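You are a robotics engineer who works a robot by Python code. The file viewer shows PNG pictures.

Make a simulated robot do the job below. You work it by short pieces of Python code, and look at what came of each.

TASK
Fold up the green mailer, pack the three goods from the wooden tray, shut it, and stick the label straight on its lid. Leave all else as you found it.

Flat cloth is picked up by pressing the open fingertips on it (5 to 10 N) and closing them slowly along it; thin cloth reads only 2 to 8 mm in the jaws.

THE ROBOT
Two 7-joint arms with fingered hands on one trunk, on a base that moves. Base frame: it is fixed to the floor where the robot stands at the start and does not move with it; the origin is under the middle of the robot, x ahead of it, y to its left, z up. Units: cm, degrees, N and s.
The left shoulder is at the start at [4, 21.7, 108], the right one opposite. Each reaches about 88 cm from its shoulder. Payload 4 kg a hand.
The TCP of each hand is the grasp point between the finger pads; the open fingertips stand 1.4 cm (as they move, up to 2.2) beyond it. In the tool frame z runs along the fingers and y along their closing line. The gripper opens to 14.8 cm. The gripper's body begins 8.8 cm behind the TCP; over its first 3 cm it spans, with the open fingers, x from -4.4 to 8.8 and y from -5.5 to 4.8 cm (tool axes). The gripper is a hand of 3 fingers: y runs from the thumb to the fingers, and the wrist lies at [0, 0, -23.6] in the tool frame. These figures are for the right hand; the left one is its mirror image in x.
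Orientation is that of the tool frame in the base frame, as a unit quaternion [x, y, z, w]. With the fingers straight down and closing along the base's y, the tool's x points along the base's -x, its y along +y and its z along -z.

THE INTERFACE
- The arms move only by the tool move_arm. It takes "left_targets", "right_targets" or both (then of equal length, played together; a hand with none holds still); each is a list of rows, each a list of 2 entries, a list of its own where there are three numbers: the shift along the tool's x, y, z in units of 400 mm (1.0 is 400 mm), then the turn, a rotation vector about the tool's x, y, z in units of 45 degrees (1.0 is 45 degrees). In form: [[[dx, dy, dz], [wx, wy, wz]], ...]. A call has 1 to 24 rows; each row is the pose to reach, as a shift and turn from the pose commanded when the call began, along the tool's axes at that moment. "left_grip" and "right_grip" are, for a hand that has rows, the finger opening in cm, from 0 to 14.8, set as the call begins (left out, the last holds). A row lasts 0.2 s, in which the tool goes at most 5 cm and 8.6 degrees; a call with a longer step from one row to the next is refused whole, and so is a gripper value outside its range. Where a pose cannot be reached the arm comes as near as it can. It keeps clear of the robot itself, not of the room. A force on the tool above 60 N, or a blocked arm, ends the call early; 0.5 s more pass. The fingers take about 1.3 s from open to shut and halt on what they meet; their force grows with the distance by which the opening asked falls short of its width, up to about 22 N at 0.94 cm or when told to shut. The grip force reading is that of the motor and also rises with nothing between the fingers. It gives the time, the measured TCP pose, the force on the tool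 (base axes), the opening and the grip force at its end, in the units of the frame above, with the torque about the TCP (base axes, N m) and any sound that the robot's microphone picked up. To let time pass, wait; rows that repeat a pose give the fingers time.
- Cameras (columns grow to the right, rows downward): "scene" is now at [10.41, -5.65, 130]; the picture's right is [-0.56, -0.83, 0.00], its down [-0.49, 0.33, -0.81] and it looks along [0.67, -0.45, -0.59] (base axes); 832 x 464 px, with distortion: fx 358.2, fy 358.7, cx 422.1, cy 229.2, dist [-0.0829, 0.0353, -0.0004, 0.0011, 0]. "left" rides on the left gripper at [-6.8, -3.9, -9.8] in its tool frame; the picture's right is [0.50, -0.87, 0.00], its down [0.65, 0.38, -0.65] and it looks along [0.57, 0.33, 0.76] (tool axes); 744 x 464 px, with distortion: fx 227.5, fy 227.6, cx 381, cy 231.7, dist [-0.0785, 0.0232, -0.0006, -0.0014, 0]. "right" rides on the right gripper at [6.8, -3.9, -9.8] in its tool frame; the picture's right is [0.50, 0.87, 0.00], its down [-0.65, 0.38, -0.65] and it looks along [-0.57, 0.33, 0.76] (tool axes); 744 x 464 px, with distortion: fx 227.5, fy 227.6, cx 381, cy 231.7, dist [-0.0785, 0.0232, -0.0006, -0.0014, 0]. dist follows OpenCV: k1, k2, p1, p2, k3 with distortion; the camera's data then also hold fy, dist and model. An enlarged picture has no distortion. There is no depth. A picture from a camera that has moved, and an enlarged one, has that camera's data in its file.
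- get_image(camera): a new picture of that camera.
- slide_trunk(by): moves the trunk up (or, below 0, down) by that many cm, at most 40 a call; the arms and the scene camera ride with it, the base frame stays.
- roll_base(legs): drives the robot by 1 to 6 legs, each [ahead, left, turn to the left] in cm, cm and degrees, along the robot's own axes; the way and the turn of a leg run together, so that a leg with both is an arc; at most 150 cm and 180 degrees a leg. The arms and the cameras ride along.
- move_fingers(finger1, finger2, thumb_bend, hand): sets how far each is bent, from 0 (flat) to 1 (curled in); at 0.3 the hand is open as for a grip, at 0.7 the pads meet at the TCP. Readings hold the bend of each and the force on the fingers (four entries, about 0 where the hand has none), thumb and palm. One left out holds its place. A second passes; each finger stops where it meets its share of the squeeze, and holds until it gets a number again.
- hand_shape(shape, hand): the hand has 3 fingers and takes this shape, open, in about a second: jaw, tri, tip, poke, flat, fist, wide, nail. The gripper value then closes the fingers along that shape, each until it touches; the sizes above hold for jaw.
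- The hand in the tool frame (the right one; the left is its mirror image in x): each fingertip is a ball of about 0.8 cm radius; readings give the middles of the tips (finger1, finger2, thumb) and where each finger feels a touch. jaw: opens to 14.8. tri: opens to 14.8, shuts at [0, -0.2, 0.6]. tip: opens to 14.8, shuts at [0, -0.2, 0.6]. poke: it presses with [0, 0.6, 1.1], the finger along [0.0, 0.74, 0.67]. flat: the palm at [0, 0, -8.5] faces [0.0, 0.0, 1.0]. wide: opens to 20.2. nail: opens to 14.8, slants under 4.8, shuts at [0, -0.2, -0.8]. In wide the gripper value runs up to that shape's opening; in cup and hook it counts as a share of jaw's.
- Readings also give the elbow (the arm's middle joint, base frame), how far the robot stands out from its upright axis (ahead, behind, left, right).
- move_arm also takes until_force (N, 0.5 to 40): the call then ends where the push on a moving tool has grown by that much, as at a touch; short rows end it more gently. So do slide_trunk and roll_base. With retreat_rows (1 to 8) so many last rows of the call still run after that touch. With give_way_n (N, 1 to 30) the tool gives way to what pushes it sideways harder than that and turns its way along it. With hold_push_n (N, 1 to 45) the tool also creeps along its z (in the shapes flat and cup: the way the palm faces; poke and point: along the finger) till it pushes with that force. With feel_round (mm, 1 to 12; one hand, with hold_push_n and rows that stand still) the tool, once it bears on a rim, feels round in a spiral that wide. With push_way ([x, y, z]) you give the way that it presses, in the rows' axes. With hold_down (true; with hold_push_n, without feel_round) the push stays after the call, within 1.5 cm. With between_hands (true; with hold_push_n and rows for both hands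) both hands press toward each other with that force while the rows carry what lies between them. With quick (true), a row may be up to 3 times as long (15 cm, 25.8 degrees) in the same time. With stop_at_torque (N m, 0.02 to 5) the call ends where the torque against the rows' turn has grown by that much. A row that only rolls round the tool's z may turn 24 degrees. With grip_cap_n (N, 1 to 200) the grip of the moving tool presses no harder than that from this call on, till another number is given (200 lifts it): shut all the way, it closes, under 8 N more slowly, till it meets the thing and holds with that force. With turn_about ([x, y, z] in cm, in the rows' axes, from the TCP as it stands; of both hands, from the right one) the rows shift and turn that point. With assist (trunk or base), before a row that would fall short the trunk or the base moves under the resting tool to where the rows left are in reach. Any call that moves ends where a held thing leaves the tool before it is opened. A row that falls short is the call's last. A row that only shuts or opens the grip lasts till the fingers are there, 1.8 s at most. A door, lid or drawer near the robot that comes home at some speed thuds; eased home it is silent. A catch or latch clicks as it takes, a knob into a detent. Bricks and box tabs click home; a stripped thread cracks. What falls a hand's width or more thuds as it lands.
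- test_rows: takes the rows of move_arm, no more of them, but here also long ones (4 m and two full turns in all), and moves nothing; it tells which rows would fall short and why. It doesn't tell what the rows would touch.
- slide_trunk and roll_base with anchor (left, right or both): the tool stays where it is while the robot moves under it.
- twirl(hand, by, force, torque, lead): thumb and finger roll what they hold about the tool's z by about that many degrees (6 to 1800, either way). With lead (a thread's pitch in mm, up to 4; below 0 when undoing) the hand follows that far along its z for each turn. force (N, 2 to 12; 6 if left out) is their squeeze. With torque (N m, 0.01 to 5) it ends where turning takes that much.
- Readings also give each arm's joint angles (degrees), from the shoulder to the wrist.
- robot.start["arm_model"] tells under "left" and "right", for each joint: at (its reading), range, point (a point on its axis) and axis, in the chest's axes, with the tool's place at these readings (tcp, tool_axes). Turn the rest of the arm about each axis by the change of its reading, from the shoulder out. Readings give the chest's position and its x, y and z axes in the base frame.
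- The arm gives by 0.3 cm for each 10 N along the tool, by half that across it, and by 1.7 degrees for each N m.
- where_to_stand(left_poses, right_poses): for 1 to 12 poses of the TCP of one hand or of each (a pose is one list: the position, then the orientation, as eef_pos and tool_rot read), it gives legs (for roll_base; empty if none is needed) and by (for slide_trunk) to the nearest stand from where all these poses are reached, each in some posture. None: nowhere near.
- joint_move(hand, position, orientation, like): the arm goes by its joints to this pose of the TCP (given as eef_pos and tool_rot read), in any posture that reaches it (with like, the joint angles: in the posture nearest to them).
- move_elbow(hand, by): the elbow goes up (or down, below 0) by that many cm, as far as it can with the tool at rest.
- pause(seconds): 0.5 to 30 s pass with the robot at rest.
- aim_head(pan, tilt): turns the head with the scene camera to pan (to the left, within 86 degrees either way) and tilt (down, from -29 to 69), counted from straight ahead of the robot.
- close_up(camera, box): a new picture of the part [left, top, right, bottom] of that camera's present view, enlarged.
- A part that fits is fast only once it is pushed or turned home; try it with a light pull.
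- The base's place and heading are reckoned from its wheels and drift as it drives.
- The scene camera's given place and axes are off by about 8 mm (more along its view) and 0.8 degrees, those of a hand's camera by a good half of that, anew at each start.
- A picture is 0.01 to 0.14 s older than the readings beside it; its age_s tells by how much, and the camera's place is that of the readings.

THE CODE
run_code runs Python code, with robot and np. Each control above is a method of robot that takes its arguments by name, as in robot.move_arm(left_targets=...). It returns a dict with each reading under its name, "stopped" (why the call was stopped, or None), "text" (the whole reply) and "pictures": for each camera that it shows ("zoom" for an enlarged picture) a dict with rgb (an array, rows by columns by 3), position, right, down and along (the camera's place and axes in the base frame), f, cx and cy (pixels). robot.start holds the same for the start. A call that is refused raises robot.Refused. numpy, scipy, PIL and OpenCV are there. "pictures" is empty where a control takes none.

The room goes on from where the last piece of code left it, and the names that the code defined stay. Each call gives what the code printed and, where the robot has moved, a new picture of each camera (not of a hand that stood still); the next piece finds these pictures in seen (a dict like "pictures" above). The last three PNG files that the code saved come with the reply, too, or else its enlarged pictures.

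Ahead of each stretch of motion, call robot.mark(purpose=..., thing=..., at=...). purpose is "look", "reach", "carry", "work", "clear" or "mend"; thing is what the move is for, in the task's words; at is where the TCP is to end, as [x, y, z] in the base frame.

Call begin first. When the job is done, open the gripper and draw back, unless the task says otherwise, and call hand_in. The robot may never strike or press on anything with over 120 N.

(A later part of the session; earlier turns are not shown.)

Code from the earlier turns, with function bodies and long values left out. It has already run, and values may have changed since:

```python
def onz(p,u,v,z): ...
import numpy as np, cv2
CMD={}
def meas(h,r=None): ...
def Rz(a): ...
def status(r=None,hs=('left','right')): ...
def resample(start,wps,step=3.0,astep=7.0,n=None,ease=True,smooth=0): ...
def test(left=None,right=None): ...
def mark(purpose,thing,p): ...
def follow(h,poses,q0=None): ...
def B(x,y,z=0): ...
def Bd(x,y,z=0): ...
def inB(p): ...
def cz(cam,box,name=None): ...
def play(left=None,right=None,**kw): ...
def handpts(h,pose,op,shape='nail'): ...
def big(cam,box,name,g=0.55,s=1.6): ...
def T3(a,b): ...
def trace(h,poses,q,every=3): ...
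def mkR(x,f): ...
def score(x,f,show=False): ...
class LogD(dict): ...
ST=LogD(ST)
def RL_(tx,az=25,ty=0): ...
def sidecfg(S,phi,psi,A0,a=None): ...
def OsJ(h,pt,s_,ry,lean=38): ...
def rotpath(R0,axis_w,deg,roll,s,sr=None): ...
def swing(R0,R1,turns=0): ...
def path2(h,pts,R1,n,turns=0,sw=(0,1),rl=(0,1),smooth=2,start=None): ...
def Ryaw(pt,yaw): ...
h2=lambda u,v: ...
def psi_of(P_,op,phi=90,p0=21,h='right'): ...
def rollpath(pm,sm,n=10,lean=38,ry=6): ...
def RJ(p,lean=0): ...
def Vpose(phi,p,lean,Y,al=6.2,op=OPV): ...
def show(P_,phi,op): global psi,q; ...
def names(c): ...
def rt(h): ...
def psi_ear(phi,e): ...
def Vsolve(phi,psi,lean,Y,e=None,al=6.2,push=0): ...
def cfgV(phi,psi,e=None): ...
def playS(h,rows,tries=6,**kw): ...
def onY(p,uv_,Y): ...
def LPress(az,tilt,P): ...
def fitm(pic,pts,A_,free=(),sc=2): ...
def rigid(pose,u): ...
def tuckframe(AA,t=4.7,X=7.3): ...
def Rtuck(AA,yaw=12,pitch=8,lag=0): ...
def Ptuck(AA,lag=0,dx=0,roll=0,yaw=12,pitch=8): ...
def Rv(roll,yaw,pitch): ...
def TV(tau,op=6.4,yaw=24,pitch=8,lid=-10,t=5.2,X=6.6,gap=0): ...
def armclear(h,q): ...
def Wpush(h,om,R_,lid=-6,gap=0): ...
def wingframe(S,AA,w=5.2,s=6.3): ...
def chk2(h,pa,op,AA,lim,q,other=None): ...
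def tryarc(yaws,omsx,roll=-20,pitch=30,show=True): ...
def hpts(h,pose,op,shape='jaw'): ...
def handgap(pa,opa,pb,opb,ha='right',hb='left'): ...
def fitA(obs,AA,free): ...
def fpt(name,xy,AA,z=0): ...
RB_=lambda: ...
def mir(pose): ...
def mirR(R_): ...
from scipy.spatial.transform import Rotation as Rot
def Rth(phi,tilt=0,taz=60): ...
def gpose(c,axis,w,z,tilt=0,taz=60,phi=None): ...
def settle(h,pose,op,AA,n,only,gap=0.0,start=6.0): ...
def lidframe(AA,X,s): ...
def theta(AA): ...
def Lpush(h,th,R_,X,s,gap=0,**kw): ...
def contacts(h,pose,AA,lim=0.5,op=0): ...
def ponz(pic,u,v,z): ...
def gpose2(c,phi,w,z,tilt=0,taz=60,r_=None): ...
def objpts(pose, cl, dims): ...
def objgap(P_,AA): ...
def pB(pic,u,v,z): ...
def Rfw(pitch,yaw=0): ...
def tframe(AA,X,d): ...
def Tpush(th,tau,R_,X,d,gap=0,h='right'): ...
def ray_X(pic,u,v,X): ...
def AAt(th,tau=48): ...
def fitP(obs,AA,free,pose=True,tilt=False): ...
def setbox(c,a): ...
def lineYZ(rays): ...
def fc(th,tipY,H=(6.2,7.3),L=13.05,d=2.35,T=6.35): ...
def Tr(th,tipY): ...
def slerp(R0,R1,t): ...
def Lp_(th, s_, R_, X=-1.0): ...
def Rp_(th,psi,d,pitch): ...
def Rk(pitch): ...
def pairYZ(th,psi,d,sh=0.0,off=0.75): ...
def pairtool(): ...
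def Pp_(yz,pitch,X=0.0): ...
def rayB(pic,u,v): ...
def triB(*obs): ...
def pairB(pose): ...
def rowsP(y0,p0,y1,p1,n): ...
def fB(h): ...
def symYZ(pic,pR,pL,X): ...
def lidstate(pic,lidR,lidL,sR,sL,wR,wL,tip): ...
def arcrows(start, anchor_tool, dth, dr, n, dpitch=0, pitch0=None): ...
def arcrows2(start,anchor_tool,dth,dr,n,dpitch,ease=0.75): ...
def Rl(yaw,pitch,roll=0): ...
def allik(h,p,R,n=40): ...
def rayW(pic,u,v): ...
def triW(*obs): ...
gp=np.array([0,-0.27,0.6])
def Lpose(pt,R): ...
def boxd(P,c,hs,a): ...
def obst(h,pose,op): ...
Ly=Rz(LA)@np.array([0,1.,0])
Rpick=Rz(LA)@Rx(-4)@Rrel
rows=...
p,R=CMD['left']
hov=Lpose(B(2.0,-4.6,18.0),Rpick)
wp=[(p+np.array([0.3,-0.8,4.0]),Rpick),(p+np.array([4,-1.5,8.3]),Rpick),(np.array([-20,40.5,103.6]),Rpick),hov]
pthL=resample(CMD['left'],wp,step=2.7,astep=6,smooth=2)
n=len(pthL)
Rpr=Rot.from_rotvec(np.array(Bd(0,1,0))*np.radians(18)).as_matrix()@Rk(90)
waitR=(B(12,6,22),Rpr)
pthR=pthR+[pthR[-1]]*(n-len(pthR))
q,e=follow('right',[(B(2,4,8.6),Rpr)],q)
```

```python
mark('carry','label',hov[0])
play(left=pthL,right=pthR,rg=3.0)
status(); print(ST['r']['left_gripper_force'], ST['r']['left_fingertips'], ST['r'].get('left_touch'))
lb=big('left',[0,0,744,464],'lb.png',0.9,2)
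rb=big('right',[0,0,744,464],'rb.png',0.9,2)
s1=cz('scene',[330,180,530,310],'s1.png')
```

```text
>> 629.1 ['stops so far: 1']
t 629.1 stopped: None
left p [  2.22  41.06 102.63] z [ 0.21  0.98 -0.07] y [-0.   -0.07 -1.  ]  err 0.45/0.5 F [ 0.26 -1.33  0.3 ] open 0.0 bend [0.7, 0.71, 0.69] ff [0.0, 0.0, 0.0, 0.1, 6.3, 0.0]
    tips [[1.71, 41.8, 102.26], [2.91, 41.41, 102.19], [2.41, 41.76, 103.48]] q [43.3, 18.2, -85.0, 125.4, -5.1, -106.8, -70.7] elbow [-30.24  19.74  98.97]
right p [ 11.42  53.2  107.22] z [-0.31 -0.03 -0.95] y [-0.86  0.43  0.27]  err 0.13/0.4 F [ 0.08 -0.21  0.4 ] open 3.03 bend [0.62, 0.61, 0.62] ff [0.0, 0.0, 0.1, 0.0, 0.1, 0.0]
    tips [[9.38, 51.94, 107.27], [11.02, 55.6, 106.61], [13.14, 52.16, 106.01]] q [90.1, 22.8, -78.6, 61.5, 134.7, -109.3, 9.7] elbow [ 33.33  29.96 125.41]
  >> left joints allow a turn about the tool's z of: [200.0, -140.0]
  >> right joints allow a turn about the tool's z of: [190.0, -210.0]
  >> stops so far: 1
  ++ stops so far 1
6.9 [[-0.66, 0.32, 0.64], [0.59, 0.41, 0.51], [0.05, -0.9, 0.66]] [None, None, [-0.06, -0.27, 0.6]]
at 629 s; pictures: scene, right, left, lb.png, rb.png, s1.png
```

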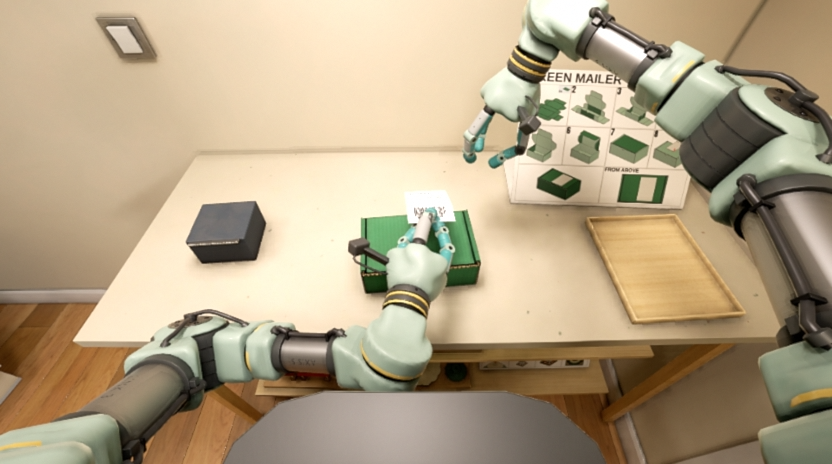

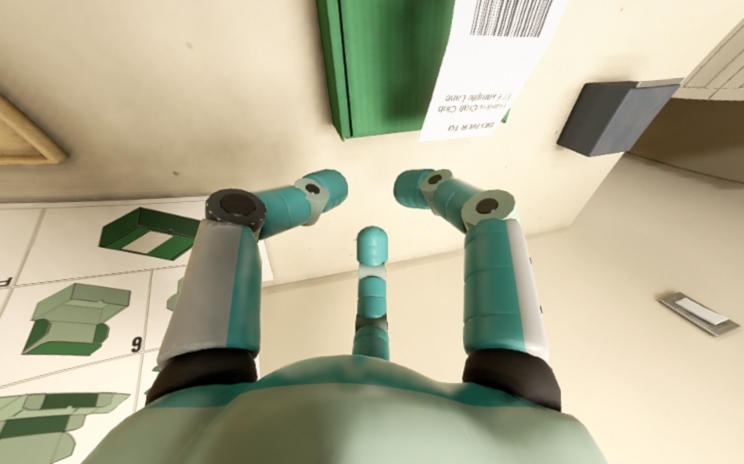

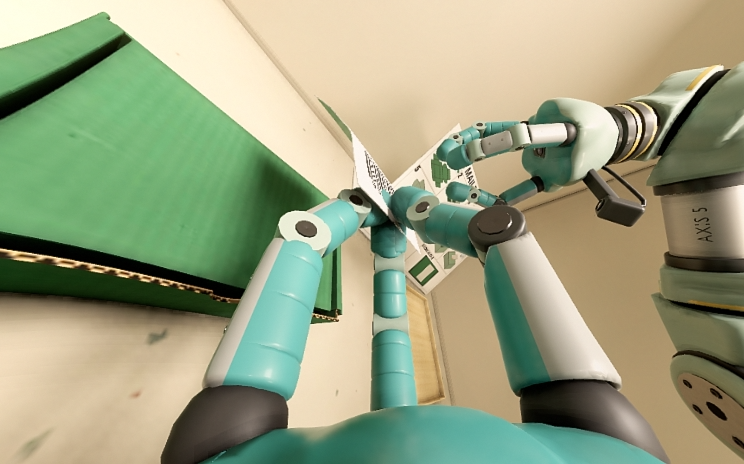

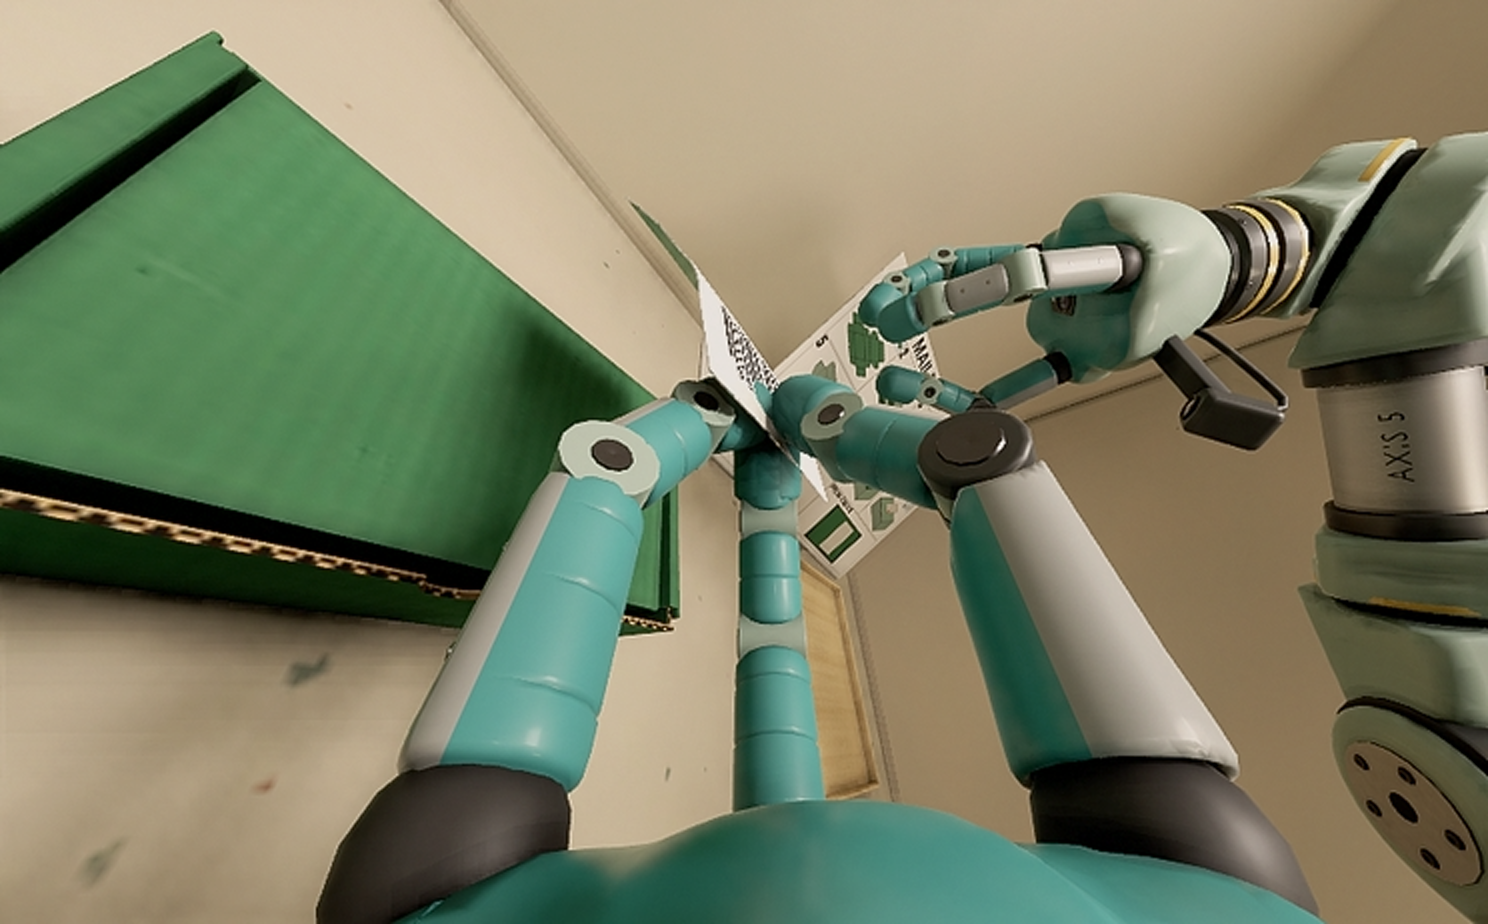

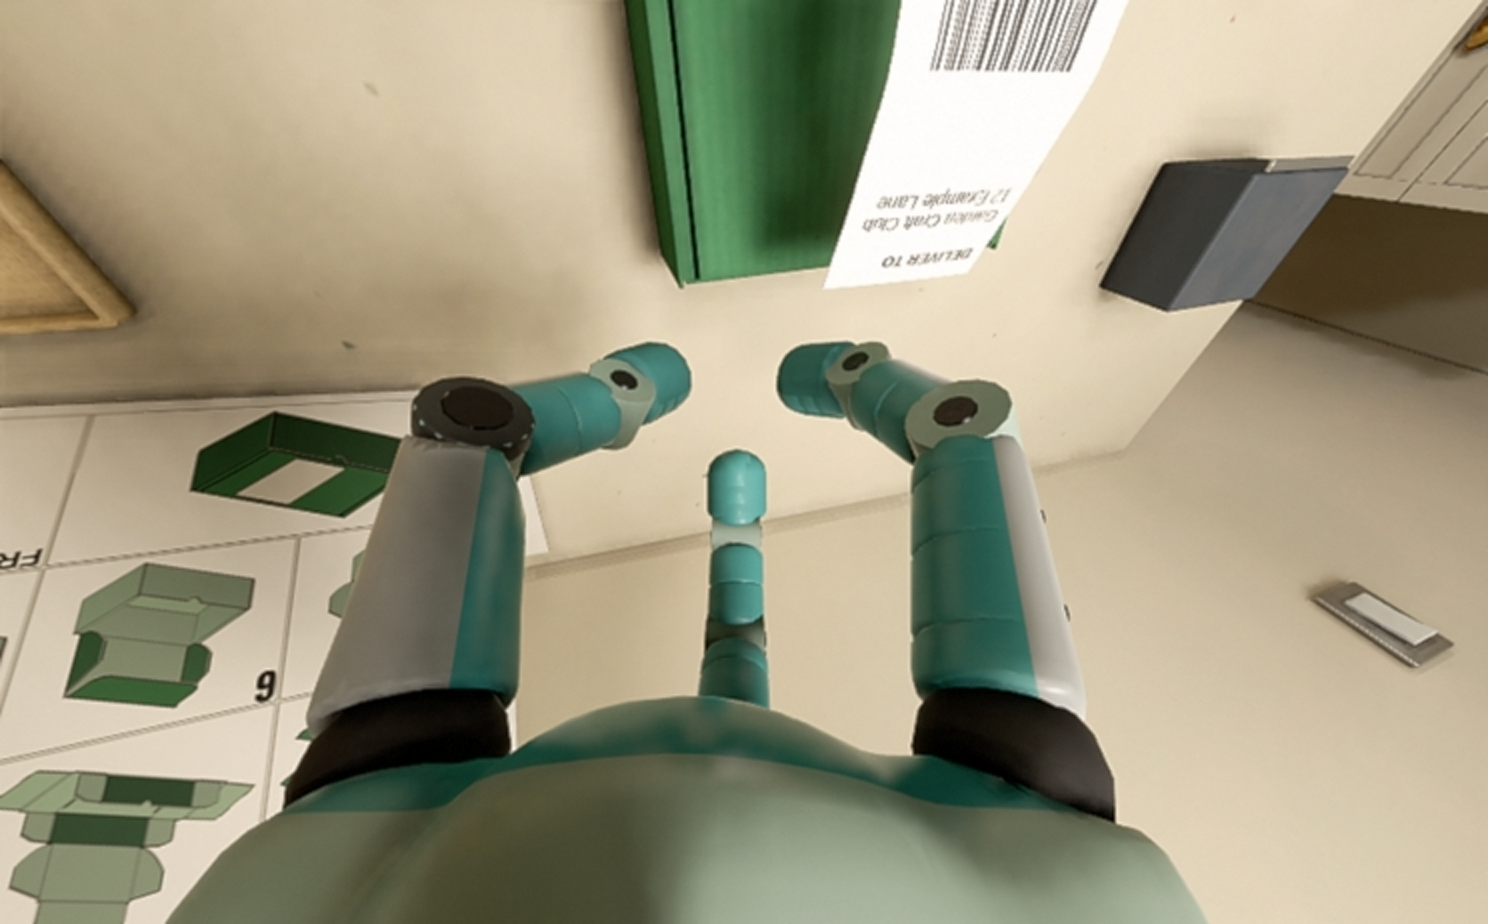

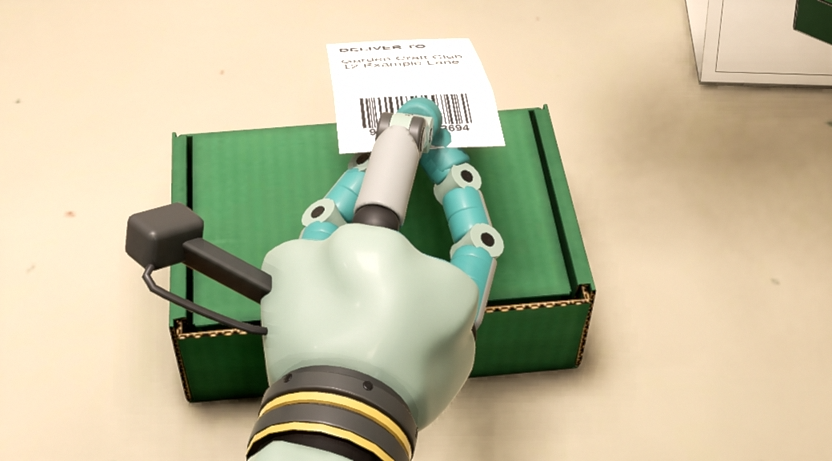

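```python
z1=cz('scene',[395,183,470,228],'z1.png')
z2=cz('right',[300,0,580,175],'z2.png')
z3=cz('left',[270,80,520,260],'z3.png')
```

```text
at 629 s; pictures: z1.png, z2.png, z3.png
```

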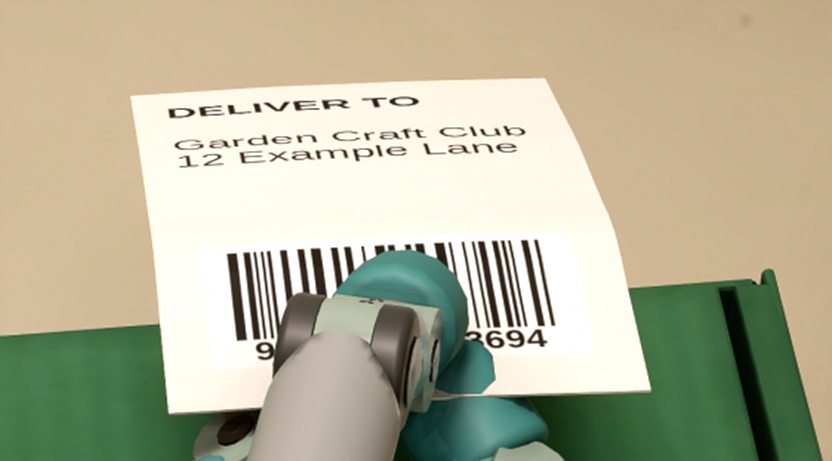

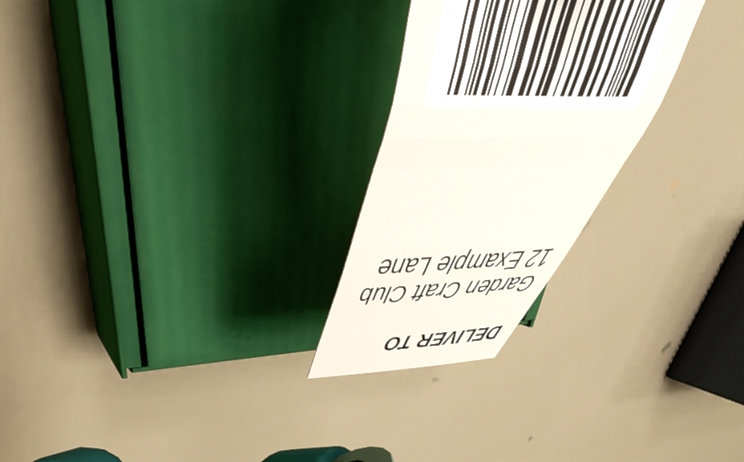

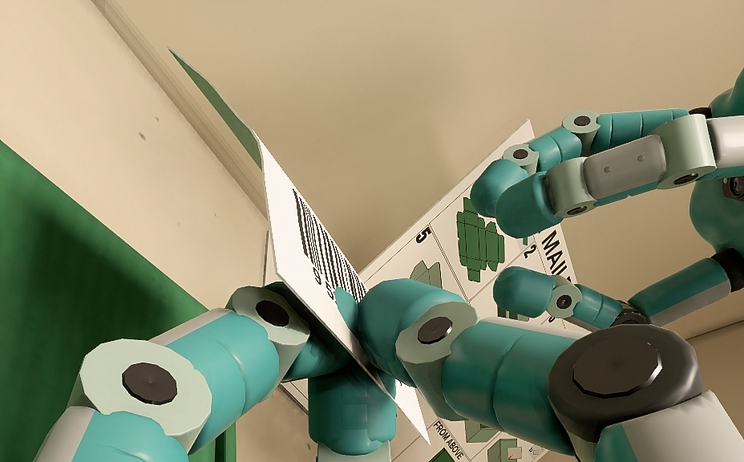

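```python
za=cz('scene',[350,200,495,300],'za.png')
zb=cz('left',[0,0,230,150],'zb.png')
zc=cz('left',[270,240,390,330],'zc.png')
```

```text
at 629 s; pictures: za.png, zb.png, zc.png
```

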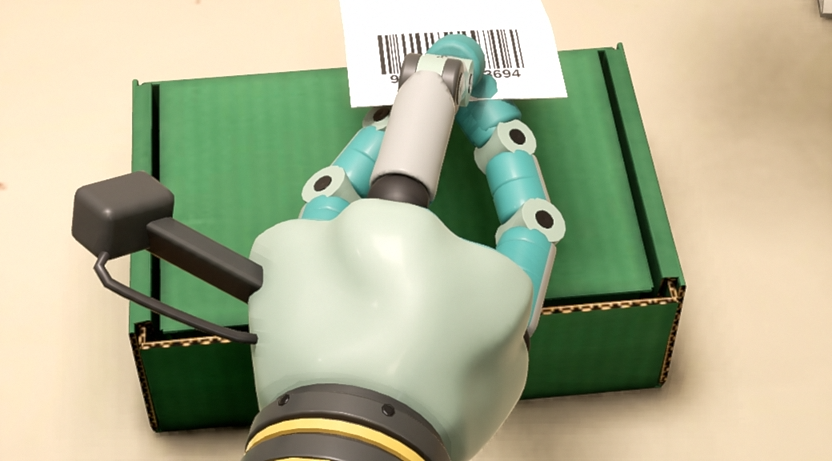

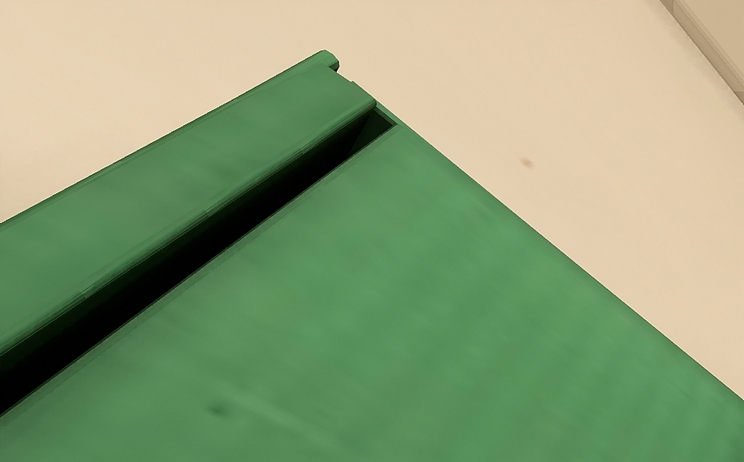

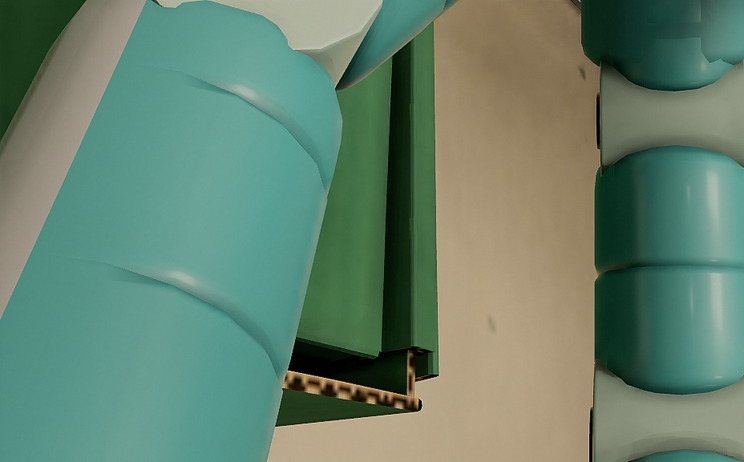

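```python
def T(nm,*obs):
    x,e=triW(*obs); print(nm,np.round(inB(x),2),e); return x
lFL=T('lab FL',(z1,168,412),(z3,277,274))
lFR=T('lab FR',(z1,650,389),(z3,430,445))
lBL=T('lab BL',(z1,131,96),(z3,168,49),(z2,494,358))
T('lab BL s+r',(z1,131,96),(z2,494,358)); T('lab BL s+l',(z1,131,96),(z3,168,49)); T('lab BL l+r',(z3,168,49),(z2,494,358))
lBR=T('lab BR',(z1,546,78),(z2,308,379))
T('bend R',(z1,610,218),(z2,387,127))
T('lid BL',(za,160,84),(zb,399,124))
T('lid BR',(za,598,52),(z2,148,367))
T('lid FR',(za,654,289),(zc,378,356))
T('wall BL',(za,135,80),(zb,325,51),(z2,531,326))
T('wall BR',(za,621,44),(z2,123,377))
T('F top R',(za,673,297),(zc,420,410))
for z in (7.3,7.55):
    print(z,[np.round(inB(onz(za,*p,85.3+z)),2).tolist() for p in ((160,84),(598,52),(654,289),(161,332))])
print(np.round(inB(meas('left')[0]+meas('left')[1]@gp),2))
```

```text
lab FL [-1.89 -5.49 17.91] [0.08, 0.08]
lab FR [ 5.72 -5.53 17.7 ] [0.08, 0.08]
lab BL [-1.88  5.26 14.61] [0.21, 0.02, 0.2]
lab BL s+r [-1.89  5.26 14.61] [0.21, 0.21]
lab BL s+l [-1.89  5.46 14.59] [0.11, 0.11]
lab BL l+r [-1.83  5.18 14.56] [0.09, 0.09]
lab BR [ 5.77  5.23 14.49] [0.18, 0.18]
bend R [ 5.86 -1.38 17.33] [0.22, 0.22]
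lid BL [-10.02   7.18   6.59] [0.0, 0.0]
lid BR [9.85 6.63 7.16] [0.17, 0.17]
lid FR [ 9.81 -6.35  6.78] [0.12, 0.12]
wall BL [-11.01   6.77   7.09] [0.21, 0.12, 0.29]
wall BR [10.98  6.93  7.25] [0.2, 0.2]
F top R [10.29 -7.34  7.45] [0.17, 0.17]
7.3 [[-9.93, 6.5, 7.3], [9.7, 6.65, 7.3], [9.73, -6.58, 7.3], [-9.75, -6.83, 7.3]]
7.55 [[-9.9, 6.26, 7.55], [9.64, 6.4, 7.55], [9.67, -6.76, 7.55], [-9.72, -7.01, 7.55]]
[ 1.91 -4.58 17.56]
at 629 s; pictures: none, as the robot has not moved
```

```python
ex,ey=np.array(Bd(1,0,0)),np.array(Bd(0,1,0))
def rot(axis,deg): return Rot.from_rotvec(np.array(axis)*np.radians(deg)).as_matrix()
Rbase=Rz(0.7)@rot(ey,-1.2)@meas('left')[1]
Rbase=CMD['left'][1]@meas('left')[1].T@Rbase if False else Rbase
print('cmd-meas rot',np.round(np.degrees(Rot.from_matrix(CMD['left'][1]@meas('left')[1].T).as_rotvec()),2), np.round(CMD['left'][0]-meas('left')[0],2))
def LP(X,Y,z,pitch): return Lpose(B(X,Y,z),rot(ex,-(pitch-4))@Rbase)
for Y,z,pt in ((-3.4,13.2,16),(-3.9,11.3,20),(-4.1,10.4,26),(-4.1,10.0,30),(-4.0,9.7,35)):
    P=LP(2.0,Y,z,pt); Pp,Rr,N=handpts('left',P,0.3,'jaw'); Q=inB(Pp)
    d=np.linalg.norm(np.maximum(np.abs(Q-np.array([0,-0.3,3.6]))-np.array([11.1,7.1,3.6]),0),axis=1)-Rr
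    Pp2,Rr2,N2=handpts('left',P,1.6,'jaw'); Q2=inB(Pp2)
    d2_=np.linalg.norm(np.maximum(np.abs(Q2-np.array([0,-0.3,3.6]))-np.array([11.1,7.1,3.6]),0),axis=1)-Rr2
    q,e=follow('left',[P]); print((Y,z,pt),round(d.min(),2),N[d.argmin()],round(d2_.min(),2),N2[d2_.argmin()],np.round(q),armclear('left',q),[handgap((B(2,y,8.8),Rpr),0,P,0.3) for y in (4.5,2,0.5)])
```

```text
cmd-meas rot [-0.11 -0.43  0.05] [ 0.1  -0.01  0.44]
(-3.4, 13.2, 16) 3.46 f1mid 3.11 f1mid [  42.   17.  -80.  122.    6. -105.  -70.] 16.0 [(2.3, 'cam', 'f3mid'), (1.8, 'f1prox', 'f3tip'), (0.6, 'f1prox', 'f3dist')]
(-3.9, 11.3, 20) 1.89 f1mid 1.53 f1mid [  41.   17.  -79.  122.    9. -105.  -70.] 15.9 [(3.1, 'cam', 'f3mid'), (2.5, 'f1mid', 'f3dist'), (1.3, 'f1mid', 'f3dist')]
(-4.1, 10.4, 26) 1.3 f1mid 0.96 f1mid [  40.   17.  -76.  122.   17. -107.  -70.] 15.8 [(3.3, 'cam', 'f3mid'), (2.8, 'f1mid', 'f3dist'), (1.4, 'f1mid', 'f3dist')]
(-4.1, 10.0, 30) 1.01 f1dist 0.67 f1dist [  41.   16.  -74.  122.   23. -109.  -71.] 15.8 [(3.3, 'cam', 'f3mid'), (2.7, 'f1mid', 'f3dist'), (1.3, 'f1mid', 'f3dist')]
(-4.0, 9.7, 35) 0.85 f1dist 0.51 f1dist [  41.   16.  -71.  122.   31. -111.  -70.] 15.9 [(3.3, 'cam', 'f3mid'), (2.4, 'f1mid', 'f3dist'), (1.1, 'f1mid', 'f3mid')]
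at 629 s; pictures: none, as the robot has not moved
```

```python
Rbase=Rz(0.7)@rot(ey,-1.2)@CMD['left'][1]
Rpr=rot(ex,-8)@rot(ey,18)@Rk(90)
tL=LP(2.05,-3.45,13.6,16); tR=(B(8.5,6.0,13.5),Rpr)
pthL=resample(CMD['left'],[tL],n=9); pthR=resample(CMD['right'],[tR],n=9)
print([handgap(b,1.5,a,0.3) for a,b in list(zip(pthL,pthR))[::4]]); print(test(left=pthL,right=pthR))
mark('carry','label',tL[0])
play(left=pthL,right=pthR,rg=0)
status(); print(np.round(inB(meas('left')[0]+meas('left')[1]@gp),2))
z1=cz('scene',[375,195,490,265],'z1.png')
rb=big('right',[0,0,744,464],'rb.png',0.9,2)
lb=big('left',[0,0,744,464],'lb.png',0.9,2)
```

```text
[(11.0, 'f1dist', 'f3tip'), (8.9, 'f1mid', 'f3tip'), (7.4, 'f1mid', 'f3tip')]
every row is in reach
left fingertips at the last pose, as now bent (base frame): [[65.6, -56.6, 98.0], [65.4, -57.8, 98.1], [65.9, -57.1, 99.2]]
right fingertips at the last pose, as now bent (base frame): [[74.7, -59.9, 99.1], [78.3, -61.1, 98.0], [75.1, -63.6, 97.9]]
   >> 631.3 ['stops so far: 1']
t 631.3 stopped: None
left p [ 2.2  42.39 98.67] z [ 0.19  0.95 -0.25] y [ 0.04 -0.26 -0.96]  err 0.27/0.7 F [-0.05  0.51 -0.1 ] open 0.0 bend [0.7, 0.71, 0.69] ff [0.0, 0.0, 0.0, 0.0, 6.4, 0.1]
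    tips [[1.69, 43.03, 98.14], [2.9, 42.66, 98.2], [2.34, 43.25, 99.38]] q [42.0, 17.6, -80.3, 122.5, 6.1, -105.9, -69.2] elbow [-29.81  19.65  98.72]
right p [ 7.76 53.01 98.85] z [-0.3  -0.16 -0.94] y [-0.87  0.46  0.2 ]  err 0.31/0.2 F [ 0.39 -0.14 -0.1 ] open 0.01 bend [0.7, 0.71, 0.7] ff [0.0, 0.1, 0.1, 0.1, 0.1, 0.0]
    tips [[6.95, 52.64, 98.56], [7.34, 53.42, 98.27], [8.04, 52.72, 98.24]] q [83.1, 13.4, -79.4, 47.0, 133.6, -109.6, 4.4] elbow [ 27.19  30.82 120.99]
  >> left joints allow a turn about the tool's z of: [190.0, -110.0]
  >> right joints allow a turn about the tool's z of: [180.0, -190.0]
  >> stops so far: 1
  ++ stops so far 1
[ 1.99 -3.21 13.48]
at 631 s; pictures: scene, right, left, z1.png, rb.png, lb.png
```

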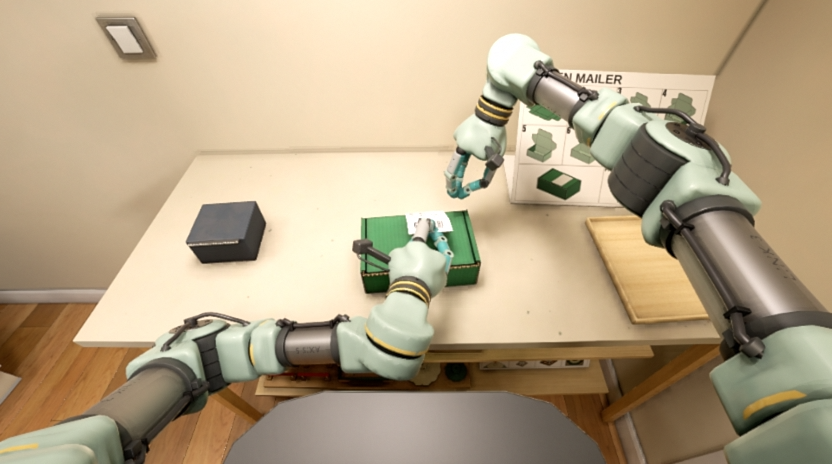

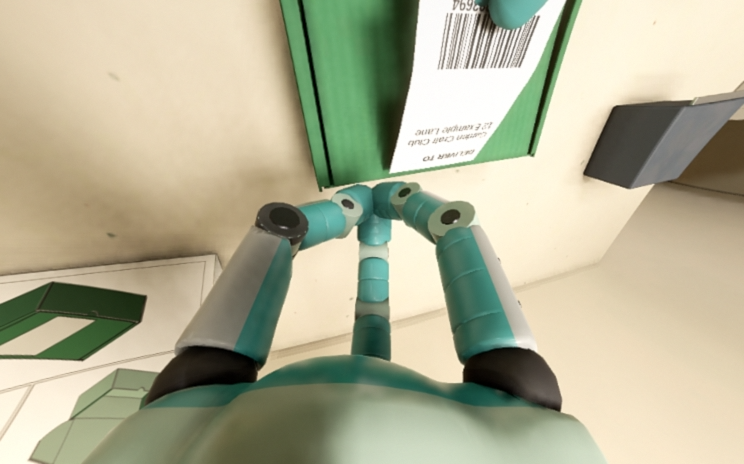

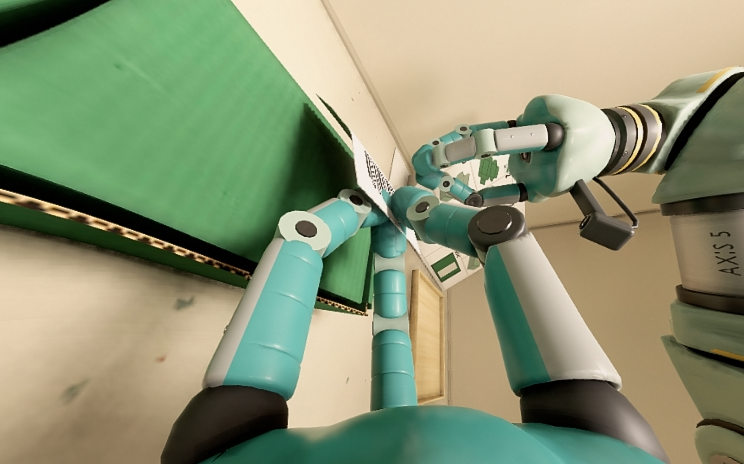

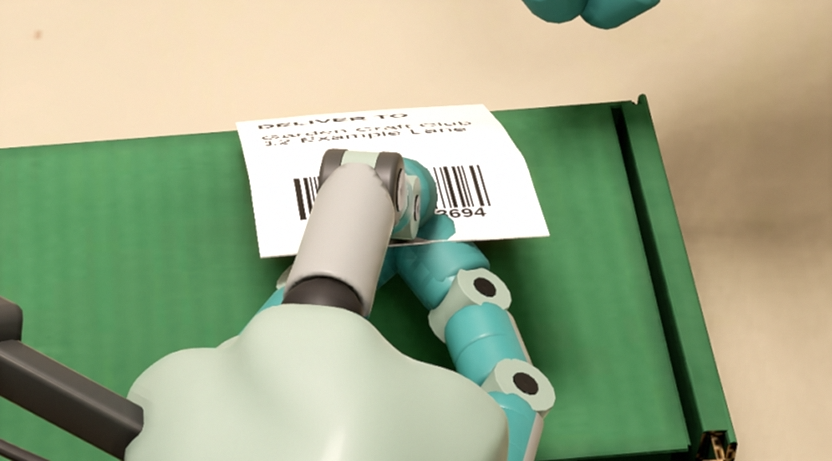

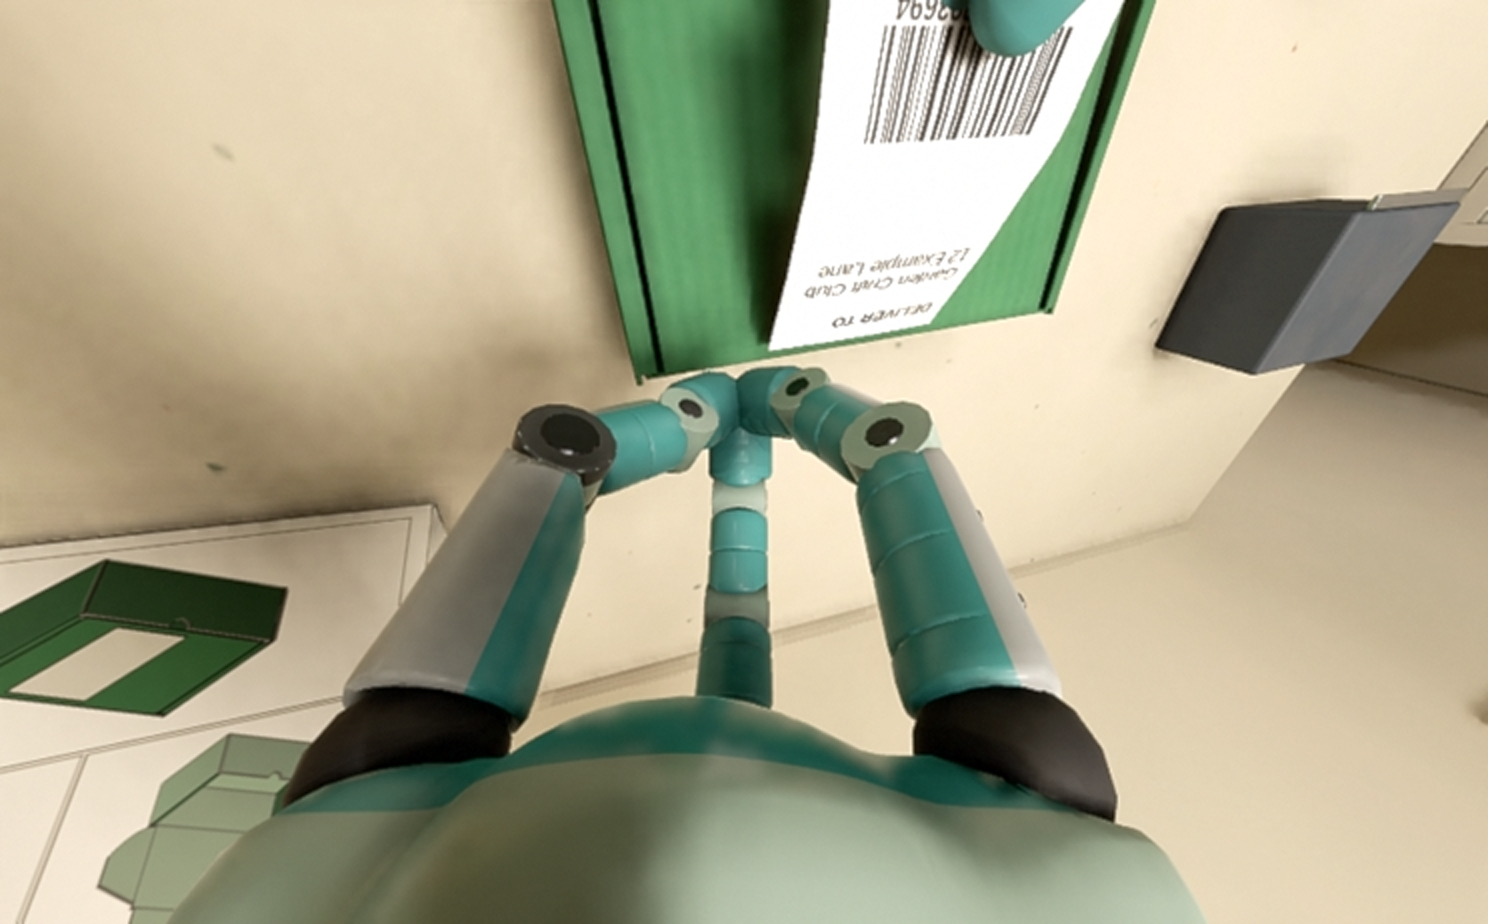

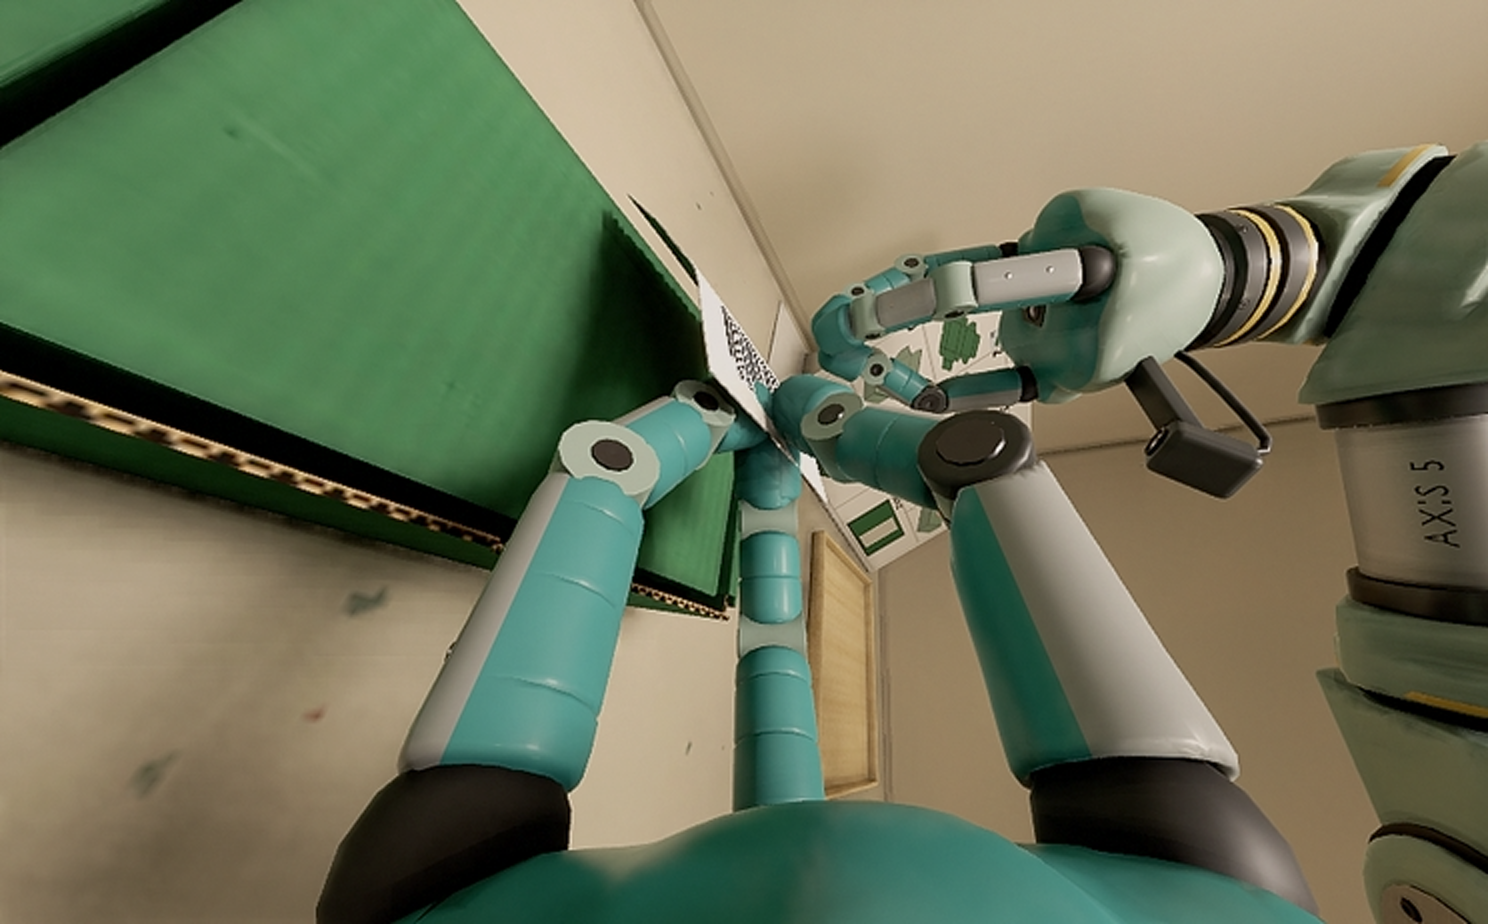

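```python
H=lambda pic,u,v:(pic,*h2(u,v))
T('lab FL',(z1,260,257),H(lb,709,371))
T('lab FR',(z1,549,236),H(lb,828,501))
T('lab BL',(z1,236,122),H(lb,628,195),H(rb,929,324))
T('lab BL sr',(z1,236,122),H(rb,929,324)); T('lab BL lr',H(lb,628,195),H(rb,929,324))
T('lab BR',(z1,483,104),H(rb,769,350))
T('bend R',(z1,527,161),H(rb,812,150))
T('lid BR',(z1,623,107),H(rb,664,373))
T('lid FR',(z1,690,449),H(lb,715,596))
print('right cam on z=7.45', [np.round(pB(rb,*p,7.45),2).tolist() for p in ((664,373),(664,376),(1044,307),(1040,314),(850,347),(600,0+20),(1138,10))])
print('scene', [np.round(inB(onz(z1,*p,85.3+7.45)),2).tolist() for p in ((0,148),(623,107),(623,102))])
print('left cam',[np.round(pB(lb,*p,7.45),2).tolist() for p in ((456,0),(697,307))],[np.round(pB(lb,*p,7.1),2).tolist() for p in ((0,325),(715,596))])
```

```text
lab FL [-1.88 -4.14 13.78] [0.03, 0.03]
lab FR [ 5.73 -4.04 13.76] [0.01, 0.01]
lab BL [-2.06  5.86  8.42] [0.14, 0.08, 0.21]
lab BL sr [-2.02  5.83  8.42] [0.17, 0.17]
lab BL lr [-2.03  5.81  8.38] [0.14, 0.14]
lab BR [5.64 5.9  8.44] [0.17, 0.17]
bend R [ 5.88 -0.48 12.66] [0.19, 0.19]
lid BR [10.02  6.4   7.56] [0.01, 0.01]
lid FR [ 9.79 -6.37  6.84] [0.06, 0.06]
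right cam on z=7.45 [[10.01, 6.44, 7.45], [10.02, 6.57, 7.45], [-9.61, 6.02, 7.45], [-9.49, 6.36, 7.45], [1.48, 6.56, 7.45], [10.18, -3.86, 7.45], [-9.45, -4.76, 7.45]]
scene [[-9.41, 6.55, 7.45], [10.05, 6.5, 7.45], [10.09, 6.72, 7.45]]
left cam [[-8.29, 6.38, 7.45], [3.8, 6.42, 7.45]] [[-8.77, -6.71, 7.1], [9.33, -6.52, 7.1]]
at 631 s; pictures: none, as the robot has not moved
```

```python
pthL=[LP(X,Y,z,pt) for X,Y,z,pt in ((2.17,-3.52,13.4,16),(2.28,-3.56,13.05,16),(2.3,-3.57,12.6,16),(2.3,-3.82,12.1,17.5),(2.3,-4.05,11.6,20.5),(2.3,-4.24,11.05,23.5),(2.3,-4.3,10.6,27),(2.3,-4.3,10.35,29.3),(2.3,-4.3,10.28,30))]
tp_=np.array([0,0,0.6])
def RP(X,Y,z,R=None):
    R=Rpr if R is None else R
    return (B(X,Y,z)-R@tp_,R)
pthR=resample(CMD['right'],[RP(4.5,4.8,12.2),RP(2.1,4.3,10.2)],n=9,smooth=1)
print([handgap(b,0,a,0.3) for a,b in list(zip(pthL,pthR))[::4]])
mark('carry','label',pthL[-1][0])
play(left=pthL,right=pthR)
status(); print(np.round(inB(meas('left')[0]+meas('left')[1]@gp),2))
z1=cz('scene',[375,195,490,265],'z1.png')
rb=big('right',[0,0,744,464],'rb.png',0.9,2)
lb=big('left',[0,0,744,464],'lb.png',0.9,2)
```

```text
[(7.5, 'f1mid', 'f3tip'), (6.4, 'f1dist', 'f3tip'), (5.8, 'cam', 'f3mid')]
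   >> 633.7 ['stops so far: 1']
t 633.7 stopped: None
left p [ 2.41 41.69 95.43] z [ 0.21  0.86 -0.47] y [ 0.07 -0.49 -0.87]  err 0.45/0.4 F [-0.07  0.31  0.  ] open 0.0 bend [0.7, 0.71, 0.69] ff [0.0, 0.0, 0.0, 0.0, 6.4, 0.1]
    tips [[1.92, 42.18, 94.75], [3.12, 41.84, 94.93], [2.54, 42.69, 95.91]] q [39.8, 16.0, -73.2, 122.6, 22.4, -109.0, -70.8] elbow [-29.07  18.74  97.86]
right p [ 1.74 50.74 96.01] z [-0.3  -0.16 -0.94] y [-0.87  0.46  0.2 ]  err 0.22/0.2 F [-1.09  0.11  0.1 ] open 0.01 bend [0.7, 0.71, 0.7] ff [0.0, 0.0, 0.1, 0.0, 0.1, 0.0]
    tips [[0.93, 50.37, 95.72], [1.32, 51.15, 95.43], [2.02, 50.45, 95.4]] q [80.1, 9.7, -80.3, 52.3, 128.6, -103.3, 9.3] elbow [ 24.85  31.11 119.25]
  >> left joints allow a turn about the tool's z of: [180.0, -80.0]
  >> right joints allow a turn about the tool's z of: [180.0, -190.0]
  >> stops so far: 1
  ++ stops so far 1
[ 2.13 -3.93 10.08]
at 634 s; pictures: scene, right, left, z1.png, rb.png, lb.png
```

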